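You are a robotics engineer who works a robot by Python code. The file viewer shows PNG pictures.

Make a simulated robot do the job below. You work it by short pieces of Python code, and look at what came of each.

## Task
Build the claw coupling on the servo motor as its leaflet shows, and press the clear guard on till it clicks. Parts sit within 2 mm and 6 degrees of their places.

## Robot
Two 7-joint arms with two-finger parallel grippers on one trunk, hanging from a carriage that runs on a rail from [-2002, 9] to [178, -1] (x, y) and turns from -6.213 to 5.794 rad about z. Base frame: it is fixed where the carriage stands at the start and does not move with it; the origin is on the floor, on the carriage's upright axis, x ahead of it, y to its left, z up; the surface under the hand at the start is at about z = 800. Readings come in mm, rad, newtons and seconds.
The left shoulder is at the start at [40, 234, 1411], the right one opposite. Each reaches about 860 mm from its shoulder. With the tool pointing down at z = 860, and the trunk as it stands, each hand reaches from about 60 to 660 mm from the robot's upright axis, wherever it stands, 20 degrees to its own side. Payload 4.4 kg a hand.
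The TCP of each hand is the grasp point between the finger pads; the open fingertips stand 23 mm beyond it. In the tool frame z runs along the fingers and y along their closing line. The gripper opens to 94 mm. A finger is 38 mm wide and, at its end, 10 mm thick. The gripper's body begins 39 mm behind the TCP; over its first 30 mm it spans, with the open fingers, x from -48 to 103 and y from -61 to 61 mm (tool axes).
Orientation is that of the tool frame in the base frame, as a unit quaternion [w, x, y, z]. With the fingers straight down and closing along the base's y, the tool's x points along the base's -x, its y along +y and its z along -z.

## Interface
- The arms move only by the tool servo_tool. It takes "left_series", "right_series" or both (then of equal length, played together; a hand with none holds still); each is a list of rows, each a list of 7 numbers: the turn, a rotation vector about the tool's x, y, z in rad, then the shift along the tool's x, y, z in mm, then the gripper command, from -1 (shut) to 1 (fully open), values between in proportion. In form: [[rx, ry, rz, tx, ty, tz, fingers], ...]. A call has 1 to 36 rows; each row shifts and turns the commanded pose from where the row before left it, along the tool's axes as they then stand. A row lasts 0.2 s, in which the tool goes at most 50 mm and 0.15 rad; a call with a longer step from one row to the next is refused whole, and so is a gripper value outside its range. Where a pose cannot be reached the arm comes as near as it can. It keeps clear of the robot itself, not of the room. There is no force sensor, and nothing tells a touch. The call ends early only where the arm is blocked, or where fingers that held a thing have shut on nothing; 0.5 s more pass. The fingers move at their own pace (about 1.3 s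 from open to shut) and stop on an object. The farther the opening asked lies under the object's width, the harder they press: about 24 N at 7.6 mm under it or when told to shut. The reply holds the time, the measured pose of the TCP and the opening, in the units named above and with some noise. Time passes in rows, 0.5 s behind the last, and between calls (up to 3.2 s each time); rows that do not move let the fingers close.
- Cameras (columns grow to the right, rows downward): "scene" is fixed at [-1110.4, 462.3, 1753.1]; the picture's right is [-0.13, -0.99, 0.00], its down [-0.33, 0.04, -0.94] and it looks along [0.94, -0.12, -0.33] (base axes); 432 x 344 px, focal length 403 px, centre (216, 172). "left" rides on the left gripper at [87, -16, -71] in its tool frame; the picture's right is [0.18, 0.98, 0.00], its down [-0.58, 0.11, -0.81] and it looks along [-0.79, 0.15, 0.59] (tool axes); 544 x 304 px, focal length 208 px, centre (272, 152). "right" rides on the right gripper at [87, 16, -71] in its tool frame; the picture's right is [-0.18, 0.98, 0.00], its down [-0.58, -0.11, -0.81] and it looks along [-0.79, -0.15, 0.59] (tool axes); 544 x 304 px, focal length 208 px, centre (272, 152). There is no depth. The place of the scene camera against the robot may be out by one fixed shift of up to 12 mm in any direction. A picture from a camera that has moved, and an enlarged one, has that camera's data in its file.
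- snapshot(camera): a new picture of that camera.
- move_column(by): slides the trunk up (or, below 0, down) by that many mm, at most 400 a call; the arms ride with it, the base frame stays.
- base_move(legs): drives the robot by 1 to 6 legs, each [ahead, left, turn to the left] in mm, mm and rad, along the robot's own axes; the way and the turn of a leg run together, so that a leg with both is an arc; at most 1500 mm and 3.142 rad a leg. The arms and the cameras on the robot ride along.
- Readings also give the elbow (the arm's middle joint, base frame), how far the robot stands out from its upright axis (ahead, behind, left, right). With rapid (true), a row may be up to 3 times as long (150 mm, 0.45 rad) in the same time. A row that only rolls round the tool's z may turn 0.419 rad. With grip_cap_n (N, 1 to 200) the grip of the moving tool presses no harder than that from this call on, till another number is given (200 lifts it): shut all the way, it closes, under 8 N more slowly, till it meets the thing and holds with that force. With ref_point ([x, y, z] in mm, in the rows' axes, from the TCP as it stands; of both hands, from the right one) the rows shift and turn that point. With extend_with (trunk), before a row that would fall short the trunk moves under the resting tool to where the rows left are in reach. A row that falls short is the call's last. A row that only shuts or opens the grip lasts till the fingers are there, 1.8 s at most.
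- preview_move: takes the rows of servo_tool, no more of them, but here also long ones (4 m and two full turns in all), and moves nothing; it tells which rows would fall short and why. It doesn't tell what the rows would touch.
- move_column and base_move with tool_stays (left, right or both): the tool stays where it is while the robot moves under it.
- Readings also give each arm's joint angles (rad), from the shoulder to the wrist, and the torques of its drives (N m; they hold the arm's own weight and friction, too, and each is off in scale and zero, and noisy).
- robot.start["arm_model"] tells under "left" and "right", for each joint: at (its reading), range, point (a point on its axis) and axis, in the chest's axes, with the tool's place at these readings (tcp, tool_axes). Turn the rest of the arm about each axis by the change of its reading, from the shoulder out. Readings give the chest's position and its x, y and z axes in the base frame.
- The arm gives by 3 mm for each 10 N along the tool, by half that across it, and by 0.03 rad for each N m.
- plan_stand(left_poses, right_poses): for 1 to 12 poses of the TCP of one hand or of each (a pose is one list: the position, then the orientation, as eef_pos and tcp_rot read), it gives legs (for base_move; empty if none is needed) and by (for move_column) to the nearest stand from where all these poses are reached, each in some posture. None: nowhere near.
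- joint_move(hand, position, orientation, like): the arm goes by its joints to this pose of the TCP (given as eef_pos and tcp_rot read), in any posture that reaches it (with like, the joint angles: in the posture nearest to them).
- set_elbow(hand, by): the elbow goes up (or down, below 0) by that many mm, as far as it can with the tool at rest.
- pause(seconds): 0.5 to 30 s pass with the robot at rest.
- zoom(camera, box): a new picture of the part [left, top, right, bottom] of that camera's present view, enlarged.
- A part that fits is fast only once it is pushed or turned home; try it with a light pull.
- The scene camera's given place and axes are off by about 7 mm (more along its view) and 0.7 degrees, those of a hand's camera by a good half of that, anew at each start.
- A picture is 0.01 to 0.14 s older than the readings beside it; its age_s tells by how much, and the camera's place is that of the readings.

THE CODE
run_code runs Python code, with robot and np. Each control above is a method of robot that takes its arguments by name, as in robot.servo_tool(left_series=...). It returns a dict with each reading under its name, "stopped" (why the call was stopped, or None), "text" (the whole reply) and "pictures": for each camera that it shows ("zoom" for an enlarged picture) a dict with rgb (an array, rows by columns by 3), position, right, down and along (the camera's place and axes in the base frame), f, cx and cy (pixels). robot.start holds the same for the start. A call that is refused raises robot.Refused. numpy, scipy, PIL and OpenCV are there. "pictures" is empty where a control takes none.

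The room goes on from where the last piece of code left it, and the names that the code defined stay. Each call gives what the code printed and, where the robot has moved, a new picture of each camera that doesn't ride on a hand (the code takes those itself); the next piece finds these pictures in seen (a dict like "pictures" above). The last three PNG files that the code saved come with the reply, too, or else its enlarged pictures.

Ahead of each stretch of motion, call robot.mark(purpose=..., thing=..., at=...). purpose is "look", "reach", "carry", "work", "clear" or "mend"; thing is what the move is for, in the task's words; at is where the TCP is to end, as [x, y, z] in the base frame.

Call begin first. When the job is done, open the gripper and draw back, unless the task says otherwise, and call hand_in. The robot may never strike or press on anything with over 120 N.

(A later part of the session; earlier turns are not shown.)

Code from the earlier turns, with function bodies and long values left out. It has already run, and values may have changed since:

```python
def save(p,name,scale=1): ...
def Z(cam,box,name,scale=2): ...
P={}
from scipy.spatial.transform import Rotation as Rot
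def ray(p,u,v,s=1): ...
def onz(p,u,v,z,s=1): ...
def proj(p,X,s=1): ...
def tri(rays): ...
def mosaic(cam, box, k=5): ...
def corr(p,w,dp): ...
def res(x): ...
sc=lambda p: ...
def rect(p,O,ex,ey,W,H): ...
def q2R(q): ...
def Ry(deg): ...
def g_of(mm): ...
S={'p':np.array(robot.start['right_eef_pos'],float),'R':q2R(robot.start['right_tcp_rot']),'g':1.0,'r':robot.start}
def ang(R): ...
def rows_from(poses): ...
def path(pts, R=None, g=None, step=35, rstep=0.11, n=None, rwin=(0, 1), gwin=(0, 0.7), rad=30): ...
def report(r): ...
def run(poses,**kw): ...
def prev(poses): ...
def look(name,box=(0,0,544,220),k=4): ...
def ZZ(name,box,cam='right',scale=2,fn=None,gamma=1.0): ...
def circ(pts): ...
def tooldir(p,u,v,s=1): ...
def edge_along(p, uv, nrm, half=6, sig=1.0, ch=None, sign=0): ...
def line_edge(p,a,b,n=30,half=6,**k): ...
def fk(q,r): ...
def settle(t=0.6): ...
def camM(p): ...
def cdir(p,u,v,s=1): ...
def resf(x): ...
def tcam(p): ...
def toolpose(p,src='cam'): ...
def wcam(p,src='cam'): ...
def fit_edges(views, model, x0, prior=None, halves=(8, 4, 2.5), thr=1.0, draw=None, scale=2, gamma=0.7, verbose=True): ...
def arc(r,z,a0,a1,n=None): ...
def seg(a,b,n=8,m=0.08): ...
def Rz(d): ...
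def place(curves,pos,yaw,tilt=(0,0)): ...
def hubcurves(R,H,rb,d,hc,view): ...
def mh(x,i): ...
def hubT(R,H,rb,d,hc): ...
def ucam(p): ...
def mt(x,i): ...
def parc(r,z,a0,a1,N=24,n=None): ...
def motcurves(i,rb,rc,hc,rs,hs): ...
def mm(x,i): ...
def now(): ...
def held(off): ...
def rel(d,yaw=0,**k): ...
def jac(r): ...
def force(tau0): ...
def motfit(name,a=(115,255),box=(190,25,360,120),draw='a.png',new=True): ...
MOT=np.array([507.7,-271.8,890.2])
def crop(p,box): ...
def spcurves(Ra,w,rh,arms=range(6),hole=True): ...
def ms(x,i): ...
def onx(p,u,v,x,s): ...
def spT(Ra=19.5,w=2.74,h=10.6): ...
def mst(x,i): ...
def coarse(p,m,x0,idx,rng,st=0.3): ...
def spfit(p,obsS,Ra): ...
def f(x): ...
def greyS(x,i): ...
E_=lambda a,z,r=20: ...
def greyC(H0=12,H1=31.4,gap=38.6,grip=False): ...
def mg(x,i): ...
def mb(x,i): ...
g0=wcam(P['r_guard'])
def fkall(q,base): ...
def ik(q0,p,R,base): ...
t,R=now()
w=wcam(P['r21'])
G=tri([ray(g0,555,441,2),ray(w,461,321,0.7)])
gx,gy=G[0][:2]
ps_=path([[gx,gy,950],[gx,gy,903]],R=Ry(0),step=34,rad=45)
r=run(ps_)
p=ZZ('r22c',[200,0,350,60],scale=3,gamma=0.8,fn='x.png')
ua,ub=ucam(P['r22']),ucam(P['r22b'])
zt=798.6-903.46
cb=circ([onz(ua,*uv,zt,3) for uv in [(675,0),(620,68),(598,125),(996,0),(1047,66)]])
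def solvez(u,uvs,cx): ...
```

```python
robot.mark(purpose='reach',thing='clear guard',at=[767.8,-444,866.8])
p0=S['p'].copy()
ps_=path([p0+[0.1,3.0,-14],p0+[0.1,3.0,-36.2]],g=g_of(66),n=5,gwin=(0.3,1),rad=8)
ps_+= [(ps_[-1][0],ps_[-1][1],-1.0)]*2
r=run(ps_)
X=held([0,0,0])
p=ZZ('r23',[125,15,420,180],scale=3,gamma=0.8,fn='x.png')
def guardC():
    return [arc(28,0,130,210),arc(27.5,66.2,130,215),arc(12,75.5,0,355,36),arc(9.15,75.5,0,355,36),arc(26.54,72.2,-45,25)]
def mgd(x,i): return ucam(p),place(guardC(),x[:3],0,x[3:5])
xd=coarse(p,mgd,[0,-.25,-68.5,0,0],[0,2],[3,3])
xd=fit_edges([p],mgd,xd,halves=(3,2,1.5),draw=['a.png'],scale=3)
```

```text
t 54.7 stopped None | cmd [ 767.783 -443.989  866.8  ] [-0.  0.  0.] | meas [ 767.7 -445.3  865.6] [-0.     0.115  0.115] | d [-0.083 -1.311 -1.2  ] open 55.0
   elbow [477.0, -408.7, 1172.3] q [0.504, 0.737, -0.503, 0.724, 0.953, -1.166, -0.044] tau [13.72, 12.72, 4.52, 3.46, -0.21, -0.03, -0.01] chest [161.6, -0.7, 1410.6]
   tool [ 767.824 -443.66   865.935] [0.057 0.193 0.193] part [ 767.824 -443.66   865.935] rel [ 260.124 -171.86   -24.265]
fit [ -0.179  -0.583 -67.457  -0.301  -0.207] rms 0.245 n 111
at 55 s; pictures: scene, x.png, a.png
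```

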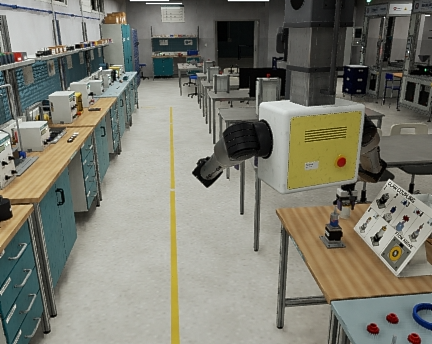

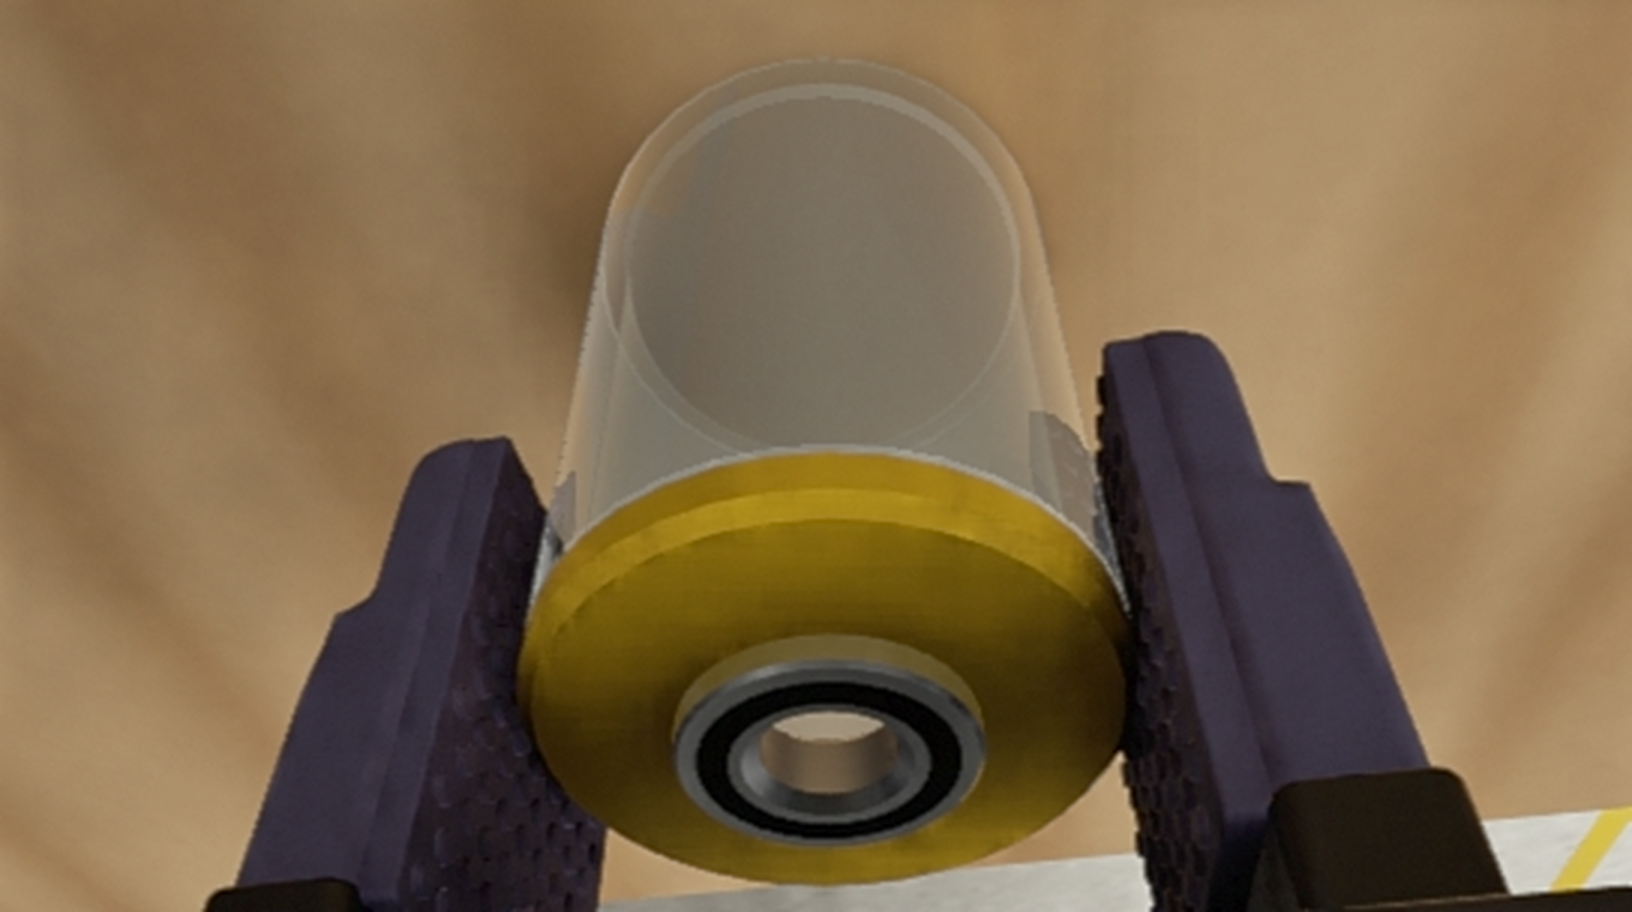

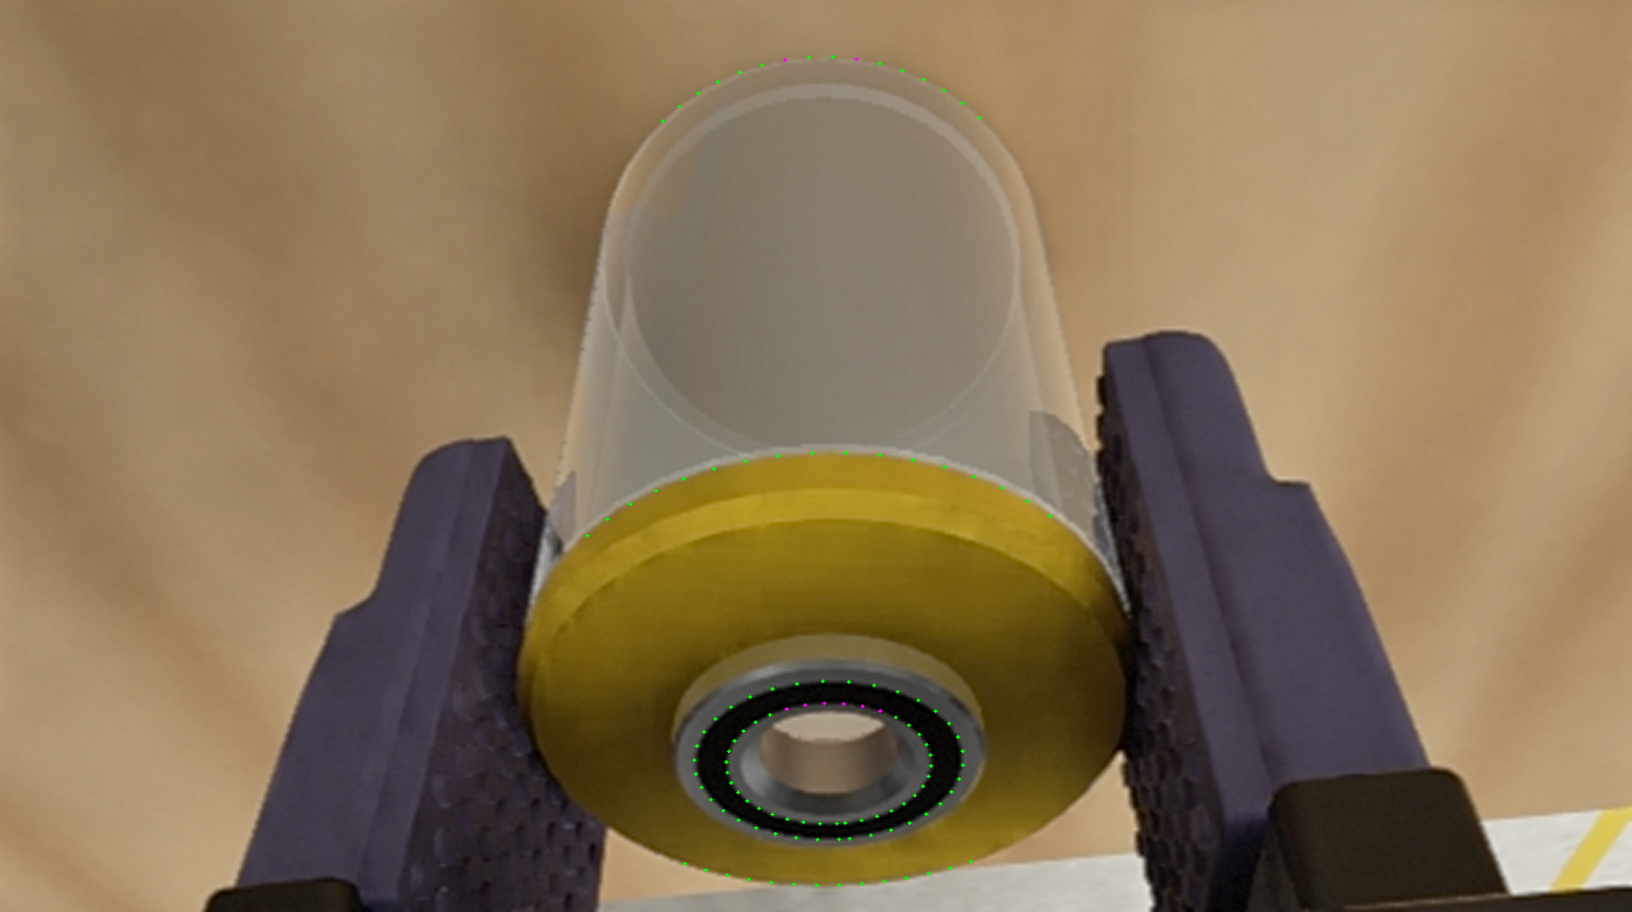

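```python
DO=xd[:3].copy()
ps_=path([[760,-436,990],[590,-326,1074],[508.3,-271,1074],[508.3,-271,1030]],R=Ry(0),step=32,rad=50)
# round the last corner tightly
print([(a[0].round(),round(float(np.hypot(a[0][0]-508,a[0][1]+272)),1),round(a[0][2]-67.5-986,1)) for a in ps_[-7:]])
q=np.array(S['r']['right_joint angles'])
for a in ps_[::3]+[ps_[-1],(np.array([508,-271,945.]),Ry(0),0)]:
    q,e=ik(q,a[0],a[1],(161.6,0.254,0));print(a[0].round(),round(e,1),q.round(2),fkall(q,(161.6,0.254,0))[0][3].round())
prev(ps_+[(np.array([508.3,-271,940.]),Ry(0),-1.0)])
```

```text
[(array([ 571., -313., 1073.]), 75.4, np.float64(19.1)), (array([ 546., -296., 1074.]), 44.6, np.float64(20.4)), (array([ 523., -281., 1070.]), 17.2, np.float64(16.8)), (array([ 509., -272., 1058.]), 1.2, np.float64(4.1)), (array([ 508., -271., 1042.]), 1.0, np.float64(-11.2)), (array([ 508., -271., 1033.]), 1.0, np.float64(-20.4)), (array([ 508., -271., 1030.]), 1.0, np.float64(-23.5))]
[ 768. -444.  870.] 0.0 [ 0.49  0.75 -0.5   0.76  0.95 -1.18 -0.02] [ 474. -413. 1172.]
[ 765. -441.  916.] 0.0 [ 0.43  0.84 -0.48  1.    0.98 -1.29  0.1 ] [ 456. -445. 1186.]
[ 740. -423.  997.] 0.0 [ 0.31  1.01 -0.41  1.38  1.05 -1.43  0.31] [ 426. -494. 1219.]
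[ 669. -377. 1035.] 0.0 [ 0.09  1.15 -0.34  1.79  1.11 -1.44  0.59] [ 387. -533. 1252.]
[ 596. -330. 1067.] 0.0 [-0.09  1.27 -0.28  2.12  1.12 -1.43  0.86] [ 367. -555. 1288.]
[ 523. -281. 1070.] 0.0 [-0.19  1.25 -0.3   2.37  0.99 -1.48  1.1 ] [ 353. -556. 1280.]
[ 508. -271. 1033.] 0.0 [-0.21  1.17 -0.38  2.34  0.87 -1.46  1.1 ] [ 341. -546. 1250.]
[ 508. -271. 1030.] 0.0 [-0.21  1.16 -0.38  2.33  0.87 -1.46  1.1 ] [ 340. -546. 1248.]
[ 508. -271.  945.] 0.0 [-0.21  1.02 -0.49  2.13  0.71 -1.35  1.  ] [ 322. -523. 1202.]
every row is in reach
at 55 s; pictures: scene
```

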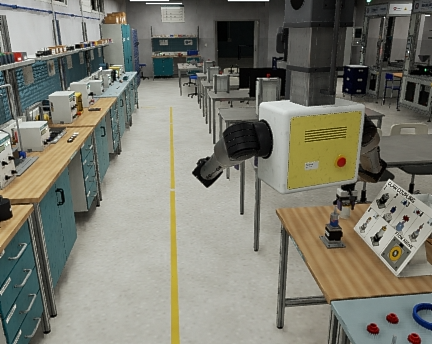

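```python
robot.mark(purpose='carry',thing='clear guard over the coupling',at=[508.3,-271,1030])
r=run(ps_)
settle(0.5)
X=held(DO)
p=ZZ('r24',[125,15,420,180],scale=1,gamma=0.8,fn='x.png')
xd=fit_edges([p],mgd,xd,halves=(3,2,1.5))
p=ZZ('r24m',[190,0,360,95],scale=3,gamma=0.8,fn='b.png')
p=ZZ('s24',[308,185,362,235],cam='scene',scale=2,fn='c.png')
```

```text
t 59.2 stopped None | cmd [ 508.3 -271.  1030. ] [-0.  0.  0.] | meas [ 508.3 -271.5 1030.2] [-0.     0.115  0.115] | d [ 0.  -0.5  0.2] open 55.0
   elbow [340.0, -547.2, 1250.1] q [-0.199, 1.169, -0.394, 2.33, 0.867, -1.449, 1.098] tau [5.36, 11.6, 6.56, 4.33, -0.15, -0.03, -0.02] chest [161.8, 0.4, 1411.0]
t 59.7 stopped None | cmd [ 508.3 -271.  1030. ] [-0.  0.  0.] | meas [ 508.1 -271.5 1029.8] [-0.     0.115  0.115] | d [-0.2 -0.5 -0.2] open 55.0
   elbow [341.0, -547.6, 1249.7] q [-0.199, 1.169, -0.396, 2.33, 0.866, -1.447, 1.098] tau [4.9, 11.56, 6.35, 4.33, -0.14, -0.05, -0.03] chest [161.7, 0.3, 1411.0]
   tool [ 507.088 -269.699 1028.299] [-0.055  0.062  0.211] part [ 506.847 -270.209  960.841] rel [-0.853  1.591 70.641]
fit [  0.142  -0.608 -67.537  -0.315  -0.327] rms 0.237 n 111
at 60 s; pictures: scene, x.png, b.png, c.png
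```

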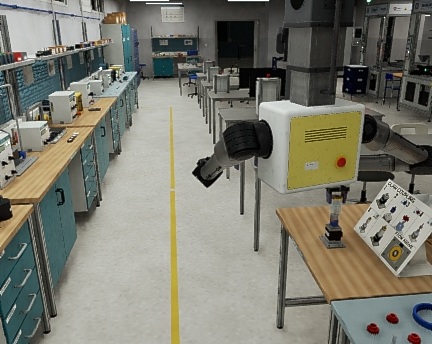

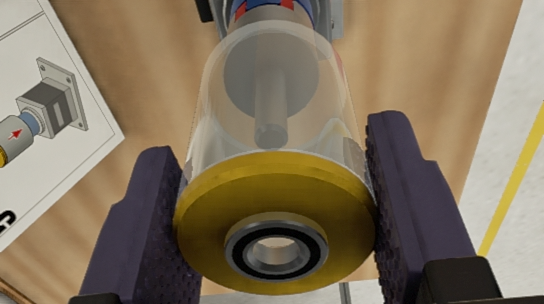

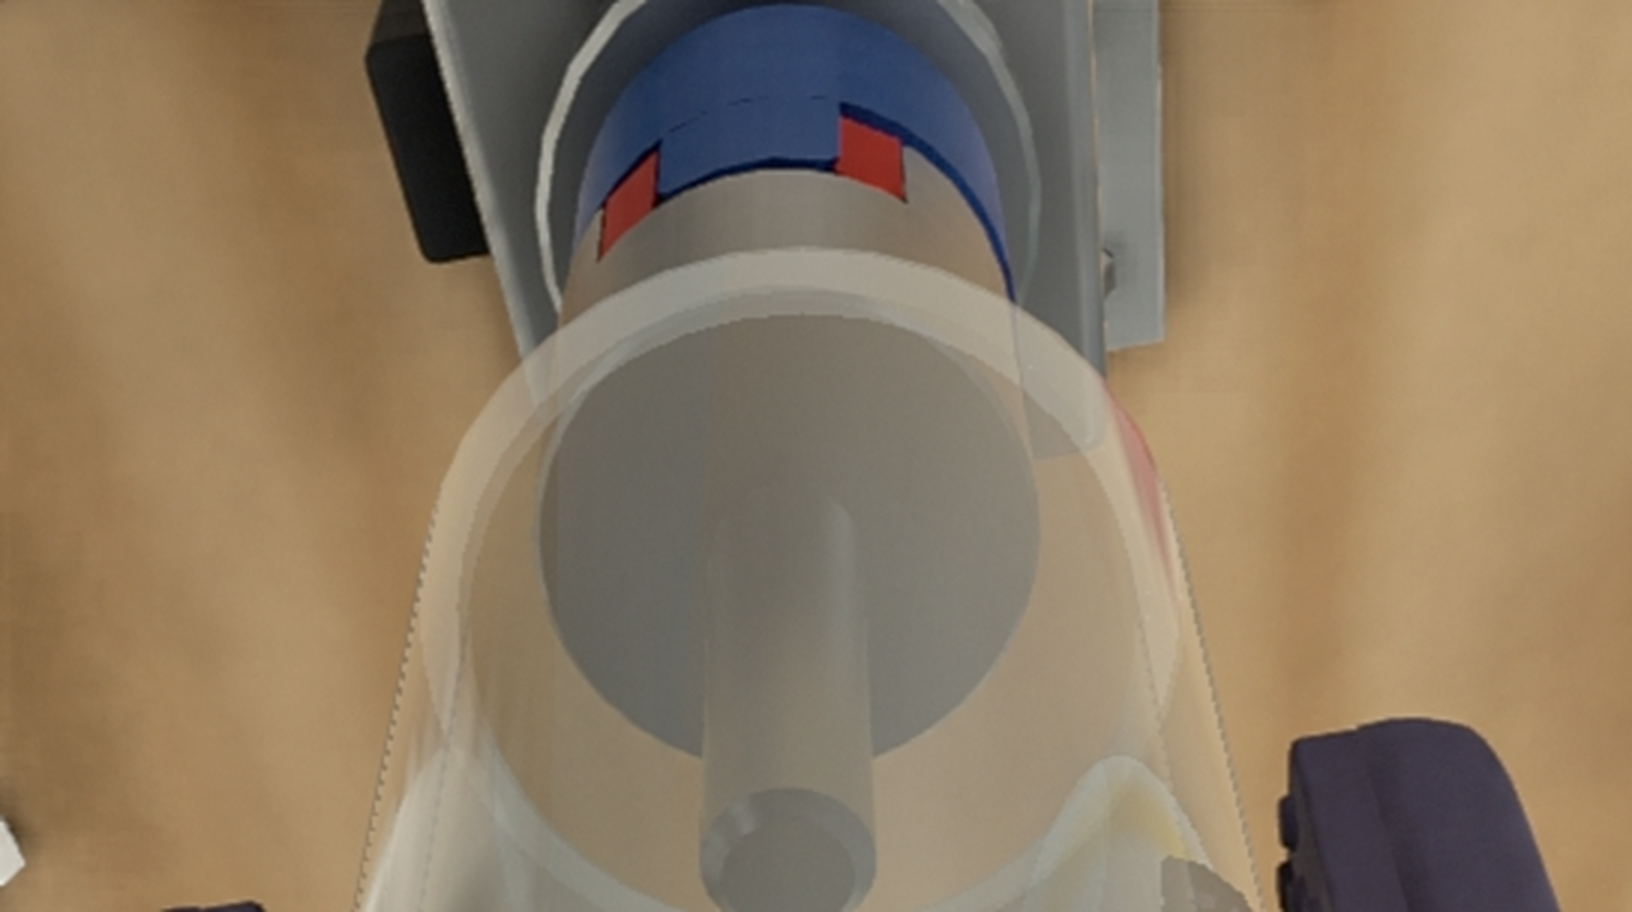

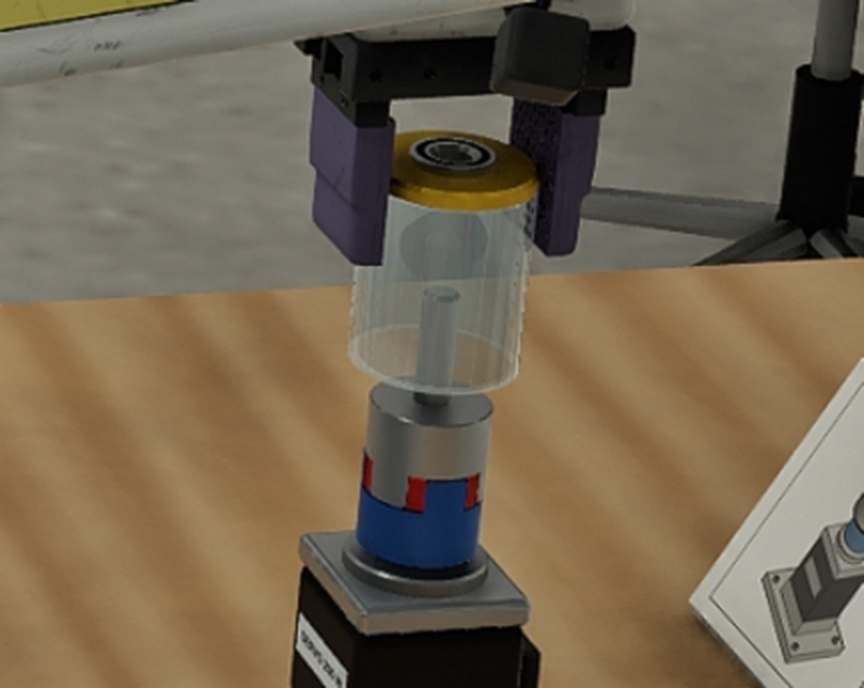

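```python
p=P['r24m']
def mtop(x,i): return ucam(p),place([arc(20,31.4,60,100),arc(20,31.4,245,282),arc(19.4,32,15,45),arc(19.4,32,-62,-33),arc(20,12,146,214),arc(6,70.6,90,250,20)],x[:3],0)
x0=coarse(p,mtop,[1,-2,913.9-1028.3],[0,1,2],[3,3,1.5],0.5)
xq=fit_edges([p],mtop,x0,halves=(3,2,1.5),draw=['a.png'],scale=2,thr=0.5)
def mbl(x,i): return ucam(p),place([arc(20,3.5,125,215),parc(23,0,215,265),parc(24,-1,215,265),parc(23,0,100,125),parc(24,-1,100,125)],x[:3],0)
x0=coarse(p,mbl,[1,-2,xq[2]-23.7],[0,1],[3,3],0.3)
xb=fit_edges([p],mbl,x0,halves=(3,2,1.5),draw=['b.png'],scale=2,thr=0.5,prior=lambda x:[(x[2]-x0[2])/0.2])
Rt=Rot.from_rotvec(np.radians([xd[3],xd[4],0])).as_matrix();print('bore',xd[:3]+Rt@[0,0,68],'bottom',xd[:3])
```

```text
fit [   0.902   -1.883 -114.893] rms 0.351 n 51
fit [   0.356   -1.596 -138.538] rms 0.333 n 50
bore [-0.246 -0.234  0.461] bottom [  0.142  -0.608 -67.537]
at 60 s; pictures: a.png, b.png
```

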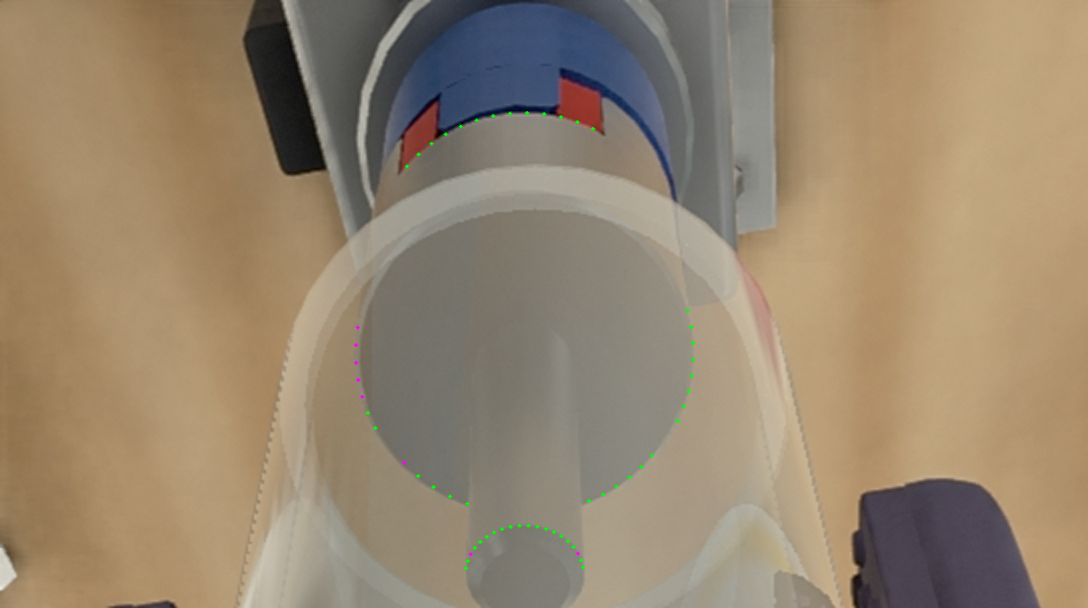

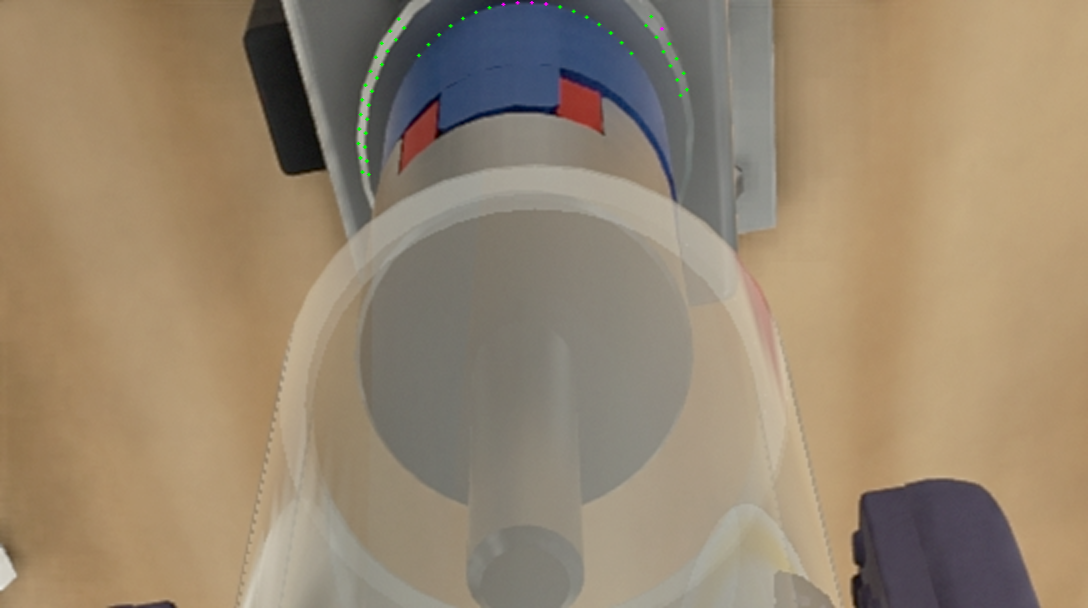

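```python
DO=xd[:3].copy()
robot.mark(purpose='carry',thing='clear guard over the coupling',at=[508.9,-272.2,960])
r=run(path([S['p']+[0.7,-1.2,-15],S['p']+[0.7,-1.2,-48]],n=8,rad=5))
X=held(DO)
if abs(X[2]-(960.84-48))<2.5:
    r=run(rel([-0.1,0,-21],n=4))
    X=held(DO)
xm=motfit('r25m',box=(190,8,360,103),a=(125,225),draw=None)
print('offset',X-xm)
p=ZZ('r25',[125,15,420,180],scale=2,gamma=0.8,fn='b.png')
xd=fit_edges([p],mgd,xd,halves=(3,2,1.5))
p=ZZ('s25',[312,200,358,238],cam='scene',scale=2,fn='c.png')
```

```text
t 61.5 stopped None | cmd [ 509.  -272.2  982. ] [-0.  0.  0.] | meas [ 507.3 -275.1  982.2] [-0.     0.115  0.115] | d [-1.7 -2.9  0.2] open 55.0
   elbow [331.9, -535.6, 1227.0] q [-0.211, 1.096, -0.456, 2.22, 0.778, -1.384, 1.042] tau [4.44, 11.29, 5.99, 4.64, -0.24, 0.0, -0.04] chest [161.8, 0.4, 1411.0]
   tool [ 508.714 -272.982  981.027] [-0.02   0.157  0.144] part [ 508.834 -273.404  913.488] rel [ 1.134 -1.604 23.288]
t 62.6 stopped None | cmd [ 508.9 -272.2  961. ] [-0.  0.  0.] | meas [ 508.8 -273.7  959.2] [-0.     0.115  0.115] | d [-0.1 -1.5 -1.8] open 55.0
   elbow [326.4, -530.5, 1211.3] q [-0.206, 1.059, -0.482, 2.164, 0.744, -1.358, 1.016] tau [4.4, 11.7, 6.02, 4.72, -0.23, 0.02, -0.05] chest [161.7, 0.4, 1411.0]
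   tool [ 509.321 -270.669  959.533] [-0.023  0.115  0.187] part [ 509.438 -271.14   891.995] rel [1.738 0.66  1.795]
fit [ 504.761 -270.7    890.202] rms 0.448 n 30
offset [ 4.677 -0.441  1.793]
fit [  0.021  -0.569 -67.451  -0.289  -0.272] rms 0.295 n 106
at 63 s; pictures: scene, x.png, b.png, c.png
```

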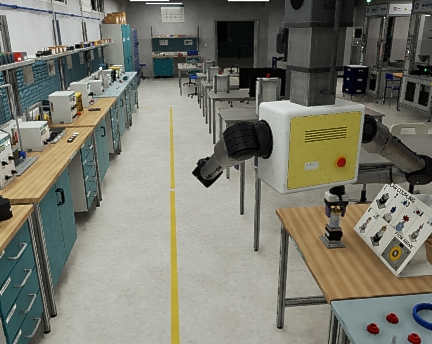

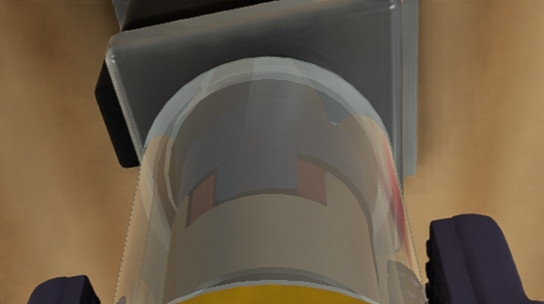

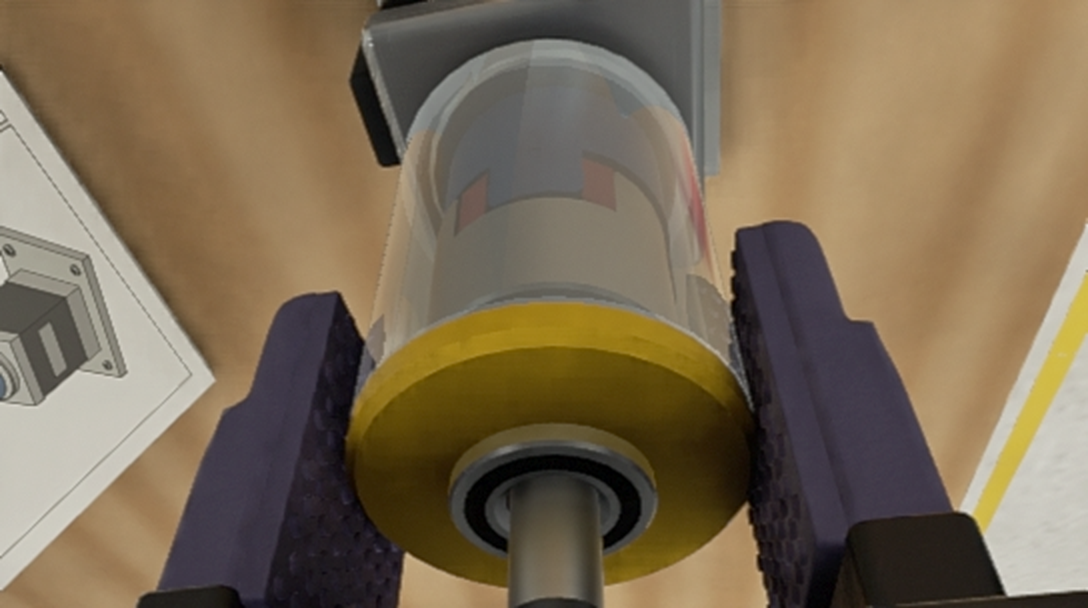

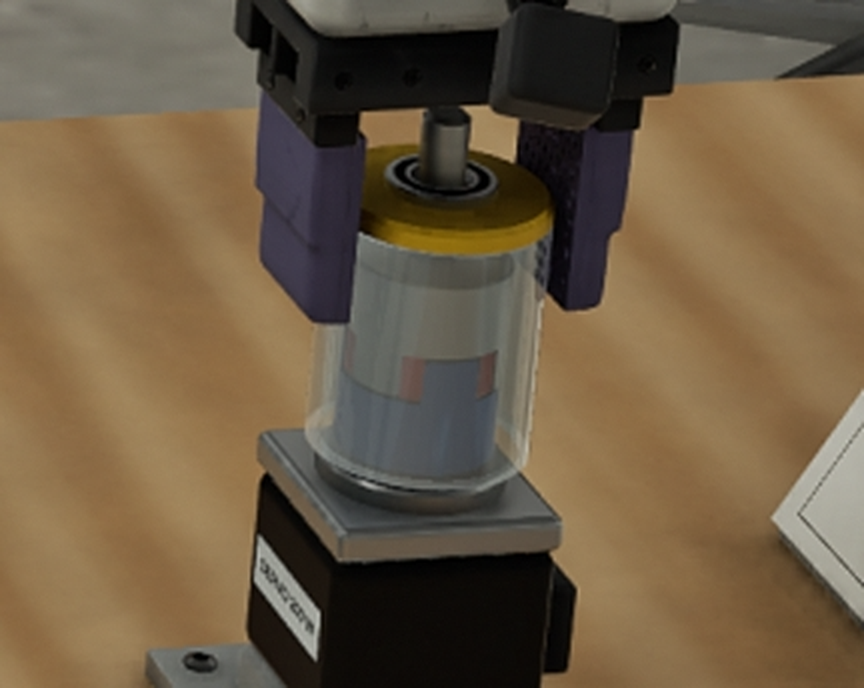

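```python
def flC(a):
    return [seg((-24,-a[0],-6.5),(0,-a[0],-6.5),12),seg((-24,a[1],-6.5),(10,a[1],-6.5),12),seg((-29.7,-26,-a[2]),(-29.7,26,-a[2]),20)]
FA=[]
for n in['r11m','r12m','r18m','r19m']:
    xm_=motfit(n,new=False,draw=None);p=P[n]
    def m(x,i): return wcam(p),place(flC(x)+[parc(24,-x[3],150,195)],xm_,-0.45)
    x0=coarse(p,m,[29.7,29.9,13.5,6],[2,3],[2,1.5],0.25)
    FA.append(fit_edges([p],m,x0,halves=(3,2,1.5),draw=['a.png'],thr=0.4))
FA=np.mean(FA,0);print(FA)
def flfit(name,box=(190,8,360,103),new=True,draw=None):
    p=ZZ(name,list(box),scale=1,fn='x.png') if new else P[name]
    def m(x,i): return wcam(p),place(flC(FA),x[:3],-0.45)
    x0=coarse(p,m,MOT,[0,1],[3,3],0.25)
    return fit_edges([p],m,x0,prior=lambda x:[(x[2]-MOT[2])/0.7],draw=[draw],halves=(3,2,1.5))
print(X-flfit('r25m',new=False,draw='b.png'))
```

```text
fit [ 508.309 -270.895  890.301] rms 0.227 n 71
fit [29.478 29.538 14.162  6.036] rms 0.131 n 36
fit [ 508.786 -271.389  890.523] rms 0.269 n 71
fit [29.565 29.632 14.197  6.047] rms 0.211 n 49
fit [ 508.313 -272.268  890.204] rms 0.223 n 71
fit [29.488 29.532 14.161  5.997] rms 0.223 n 46
fit [ 508.814 -271.715  890.272] rms 0.236 n 71
fit [29.508 29.503 14.086  5.992] rms 0.208 n 44
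[29.51  29.551 14.152  6.018]
fit [ 508.201 -269.807  889.949] rms 0.146 n 34
[ 1.237 -1.334  2.046]
at 63 s; pictures: a.png, b.png
```

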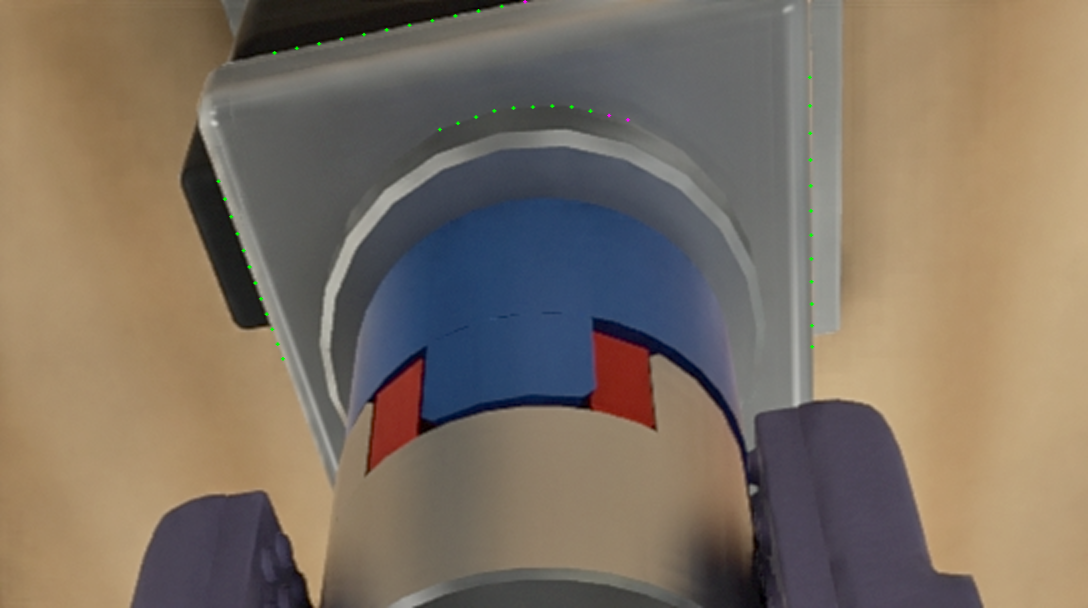

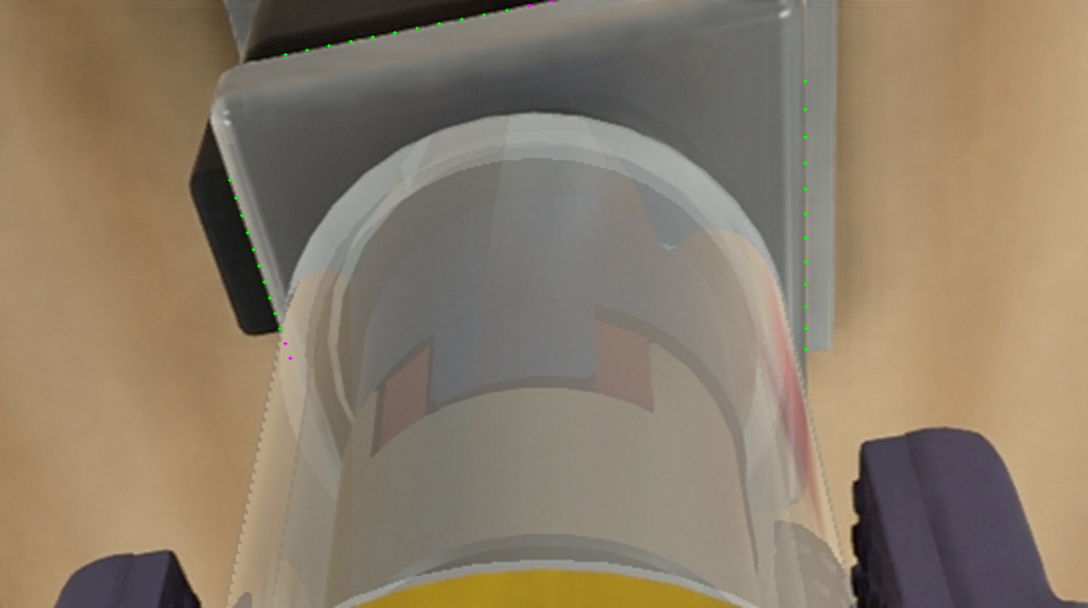

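```python
tau0=np.array(S['r']['right_joint torques'])
robot.mark(purpose='work',thing='clear guard pressed on till it clicks',at=[508,-271.3,951.6])
p0=S['p'].copy()
r=run([(p0+np.array(d),S['R'],-1.0) for d in [(-0.7,0.7,-1),(-0.9,0.9,-2.5),(-0.9,0.9,-4.5),(-0.9,0.9,-7),(-0.9,0.9,-9.5),(-0.9,0.9,-12)]])
def gstate(n):
    global xd,p
    p=ZZ('r%d'%n,[125,15,420,180],scale=2,gamma=0.8,fn='b.png')
    xd=coarse(p,mgd,xd,[2],[3],0.25)
    xd=fit_edges([p],mgd,xd,halves=(3,2,1.5))
    X=held(xd[:3]);F=force(tau0)
    print('rim rel. boss top',X-flfit('r%dm'%n))
    ZZ('s%d'%n,[314,206,354,238],cam='scene',scale=2,fn='c.png')
gstate(26)
```

```text
t 64.0 stopped None | cmd [ 508.  -271.3  949. ] [-0.  0.  0.] | meas [ 508.2 -272.9  953.3] [-0.     0.115  0.115] | d [ 0.2 -1.6  4.3] open 55.0
   elbow [326.9, -525.6, 1210.6] q [-0.204, 1.042, -0.494, 2.145, 0.728, -1.349, 1.009] tau [3.74, 9.86, 3.88, 2.05, -0.67, 0.05, 0.0] chest [161.8, 0.2, 1411.3]
fit [  0.103  -0.599 -67.452  -0.312  -0.341] rms 0.284 n 109
   tool [ 507.281 -271.317  952.673] [-0.128  0.116  0.154] part [ 507.235 -271.778  885.22 ] rel [-0.465  0.022 -4.98 ]
   push force about [  3.407   2.12  -12.884]
fit [ 507.246 -271.979  890.222] rms 0.191 n 35
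rim rel. boss top [-0.011  0.201 -5.002]
at 64 s; pictures: scene, b.png, x.png, c.png
```

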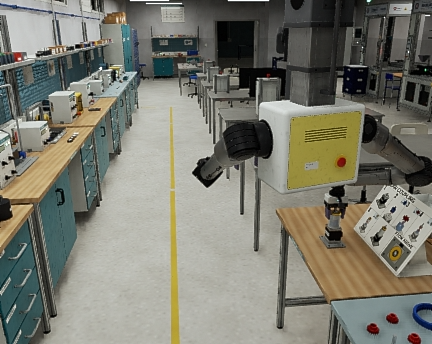

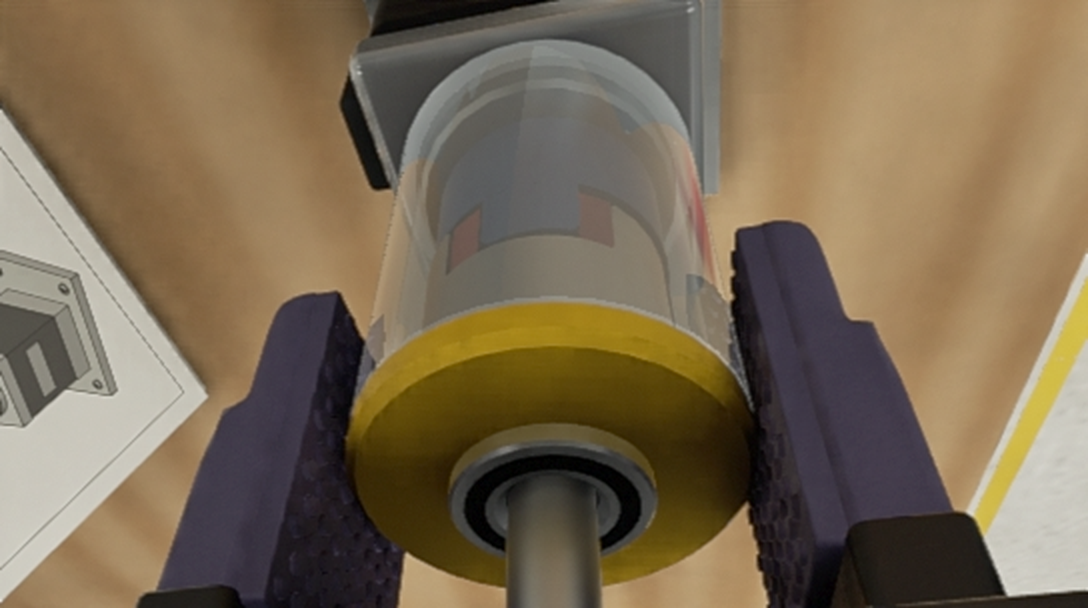

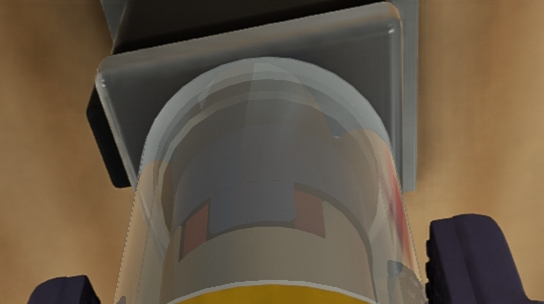

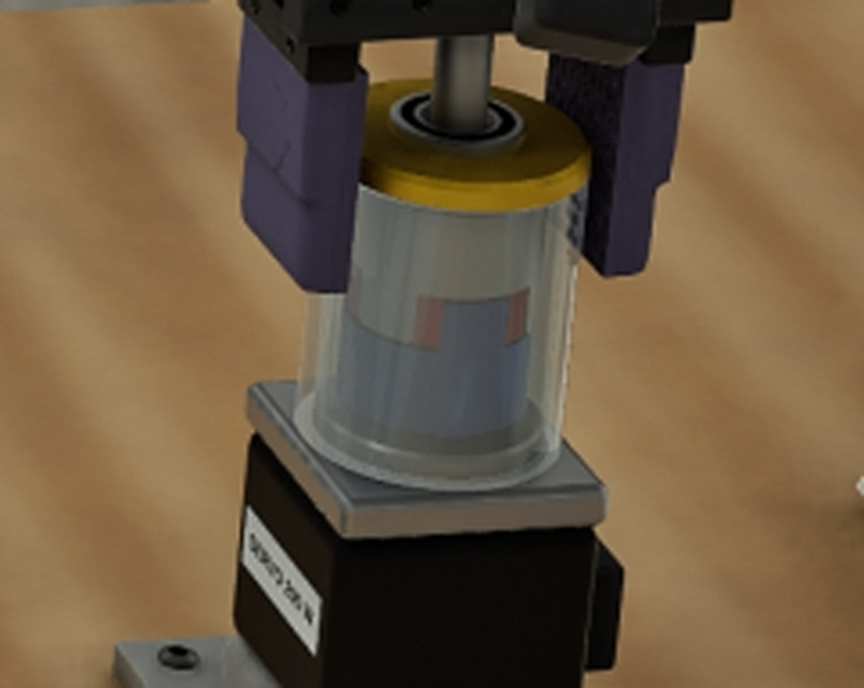

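```python
robot.mark(purpose='work',thing='clear guard pressed on till it clicks',at=[508,-271.3,951.6])
r=run(rel([0,0,-5],n=3))
gstate(27)
```

```text
t 64.9 stopped None | cmd [ 508.  -271.3  944. ] [-0.  0.  0.] | meas [ 508.3 -272.9  953.2] [0.    0.    0.115] | d [ 0.3 -1.6  9.2] open 55.0
   elbow [323.3, -526.4, 1208.8] q [-0.202, 1.037, -0.496, 2.145, 0.724, -1.353, 1.009] tau [2.63, 8.83, 2.62, -0.08, -0.83, 0.62, -0.06] chest [160.8, -1.3, 1411.3]
fit [  0.009  -0.53  -67.41   -0.232  -0.27 ] rms 0.268 n 104
   tool [ 507.325 -271.281  952.662] [-0.087  0.017  0.129] part [ 507.232 -271.792  885.252] rel [-0.468  0.008 -4.948]
   push force about [  5.6     3.034 -22.371]
fit [ 507.313 -272.05   890.071] rms 0.19 n 43
rim rel. boss top [-0.081  0.257 -4.819]
at 65 s; pictures: scene, b.png, x.png, c.png
```

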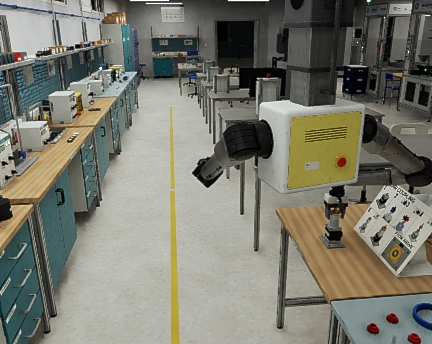

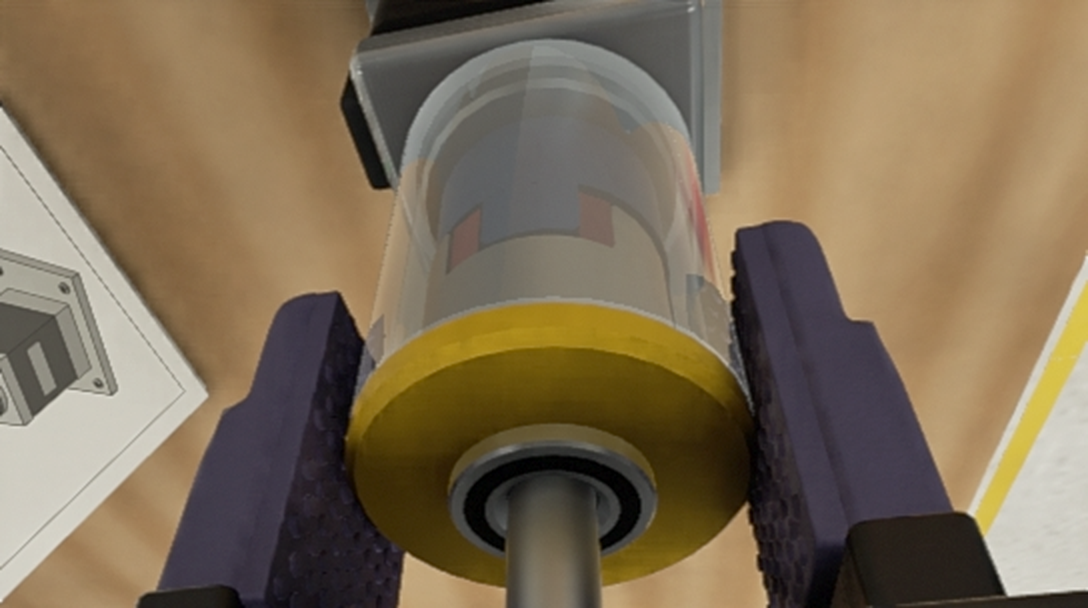

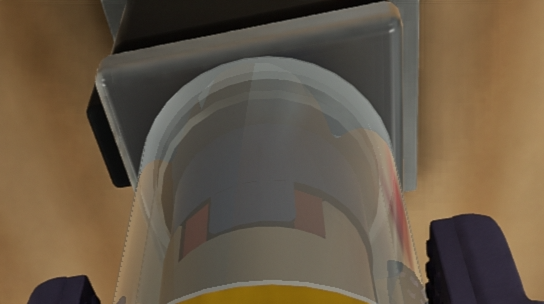

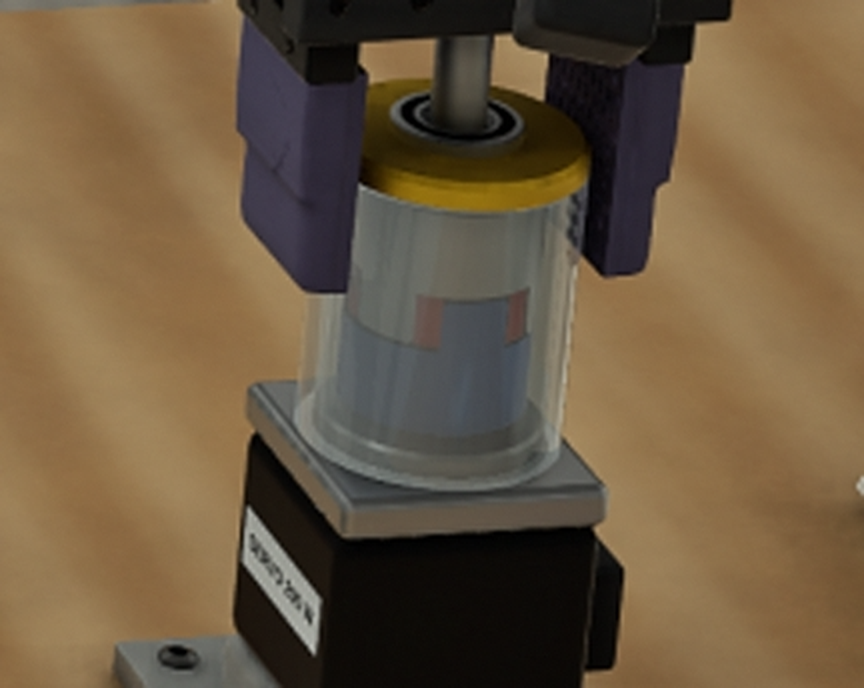

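```python
robot.mark(purpose='work',thing='clear guard, light pull to check the click',at=[508,-271.3,953.5])
p0=S['p'].copy()
r=run([(p0+np.array([0,0,d]),S['R'],-1.0) for d in [3,7,10,11.5,12.8]])
gstate(28)
```

```text
t 66.4 stopped None | cmd [ 508.  -271.3  956.8] [-0.  0.  0.] | meas [ 508.3 -271.5  956.7] [0.114 0.115 0.115] | d [ 0.3 -0.2 -0.1] open 55.0
   elbow [326.4, -527.9, 1211.8] q [-0.206, 1.051, -0.487, 2.159, 0.737, -1.356, 1.014] tau [4.47, 11.02, 5.57, 4.73, -0.22, -0.04, -0.04] chest [161.2, -0.9, 1410.8]
fit [ -0.033  -0.503 -67.375  -0.22   -0.268] rms 0.267 n 104
   tool [ 507.441 -271.124  958.569] [0.065 0.116 0.216] part [ 507.486 -271.49   891.193] rel [-0.214  0.31   0.993]
   push force about [ 0.249  1.307 -1.514]
fit [ 507.877 -272.23   890.403] rms 0.197 n 37
rim rel. boss top [-0.39  0.74  0.79]
at 66 s; pictures: scene, b.png, x.png, c.png
```

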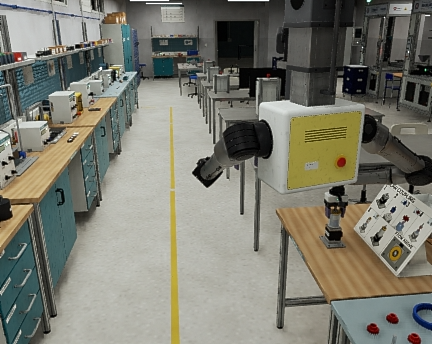

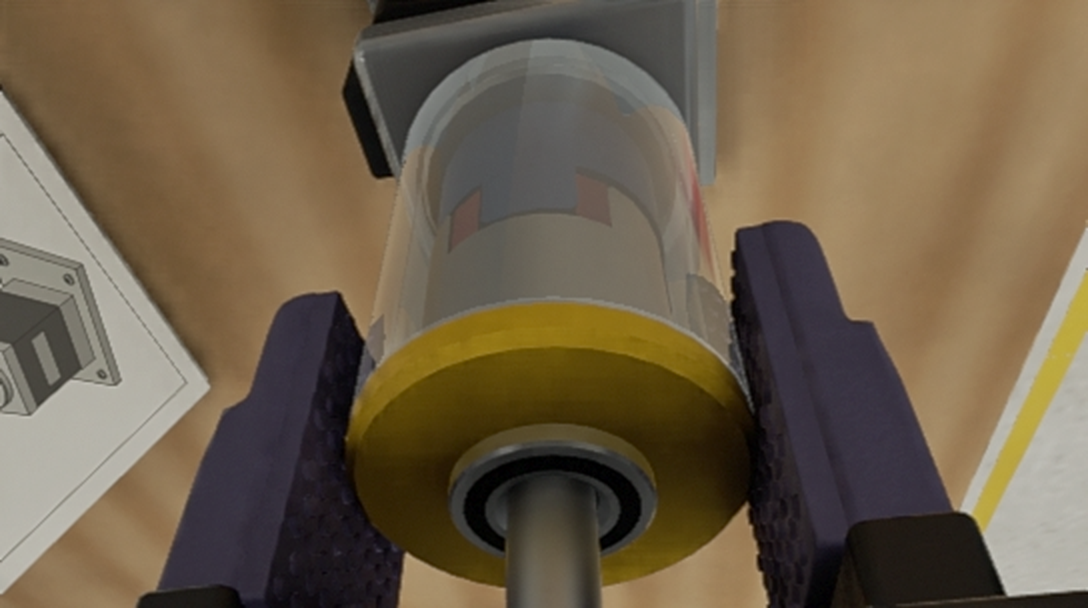

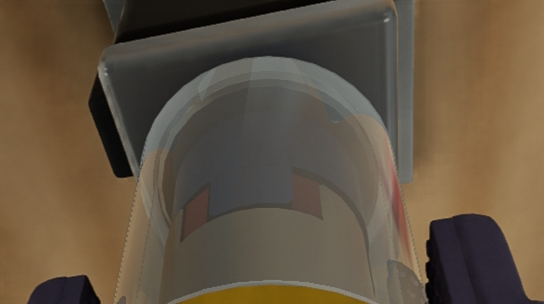

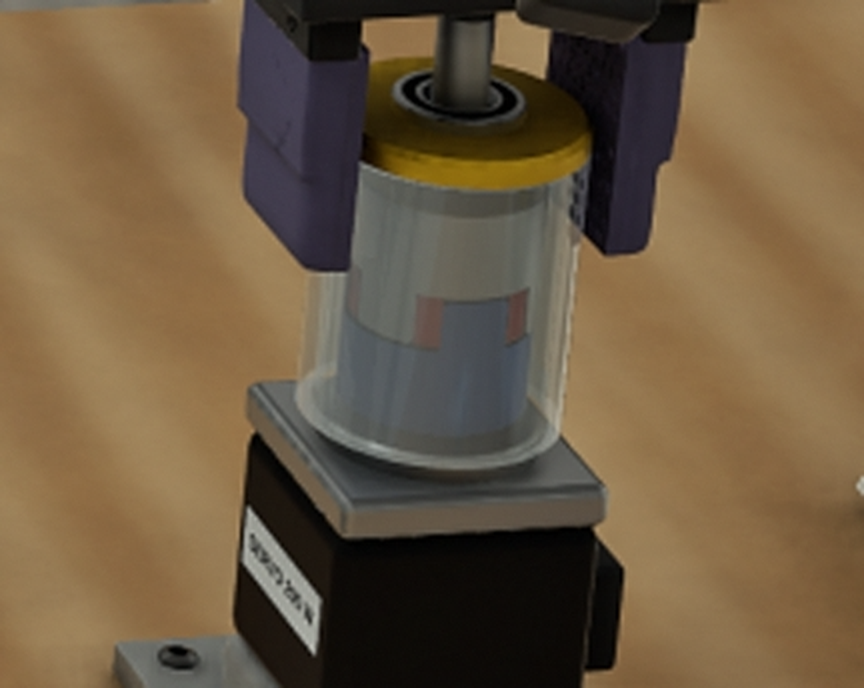

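```python
robot.mark(purpose='work',thing='clear guard lifted clear and pressed on again',at=[508,-271.6,951.6])
p0=S['p'].copy()
r=run([(p0+np.array(d),S['R'],-1.0) for d in [(0.1,-0.2,4),(0.2,-0.4,9),(0.2,-0.4,11),(0.2,-0.4,11),(0.2,-0.4,8),(0.2,-0.4,3),(0.2,-0.4,-1),(0.2,-0.4,-4),(0.2,-0.4,-7),(0.2,-0.4,-10),(0.2,-0.4,-13),(0.2,-0.4,-16),(0.2,-0.4,-18)]])
gstate(29)
```

```text
t 69.2 stopped None | cmd [ 508.2 -271.7  938.8] [-0.  0.  0.] | meas [ 508.4 -271.3  949.5] [0.344 0.115 0.   ] | d [ 0.2  0.4 10.7] open 55.5
   elbow [322.3, -525.2, 1205.6] q [-0.206, 1.033, -0.496, 2.136, 0.717, -1.342, 1.005] tau [-0.27, 8.89, 1.02, -1.64, -0.92, 0.15, -0.08] chest [161.7, -1.4, 1410.9]
fit [ -0.871  -0.623 -63.628  -0.34   -0.012] rms 0.266 n 95
   tool [ 508.903 -270.256  948.494] [0.227 0.196 0.063] part [ 508.284 -270.662  884.861] rel [ 0.584  1.138 -5.339]
   push force about [  2.804   0.401 -27.119]
fit [ 507.896 -270.502  890.968] rms 0.289 n 44
rim rel. boss top [ 0.388 -0.161 -6.107]
at 69 s; pictures: scene, b.png, x.png, c.png
```

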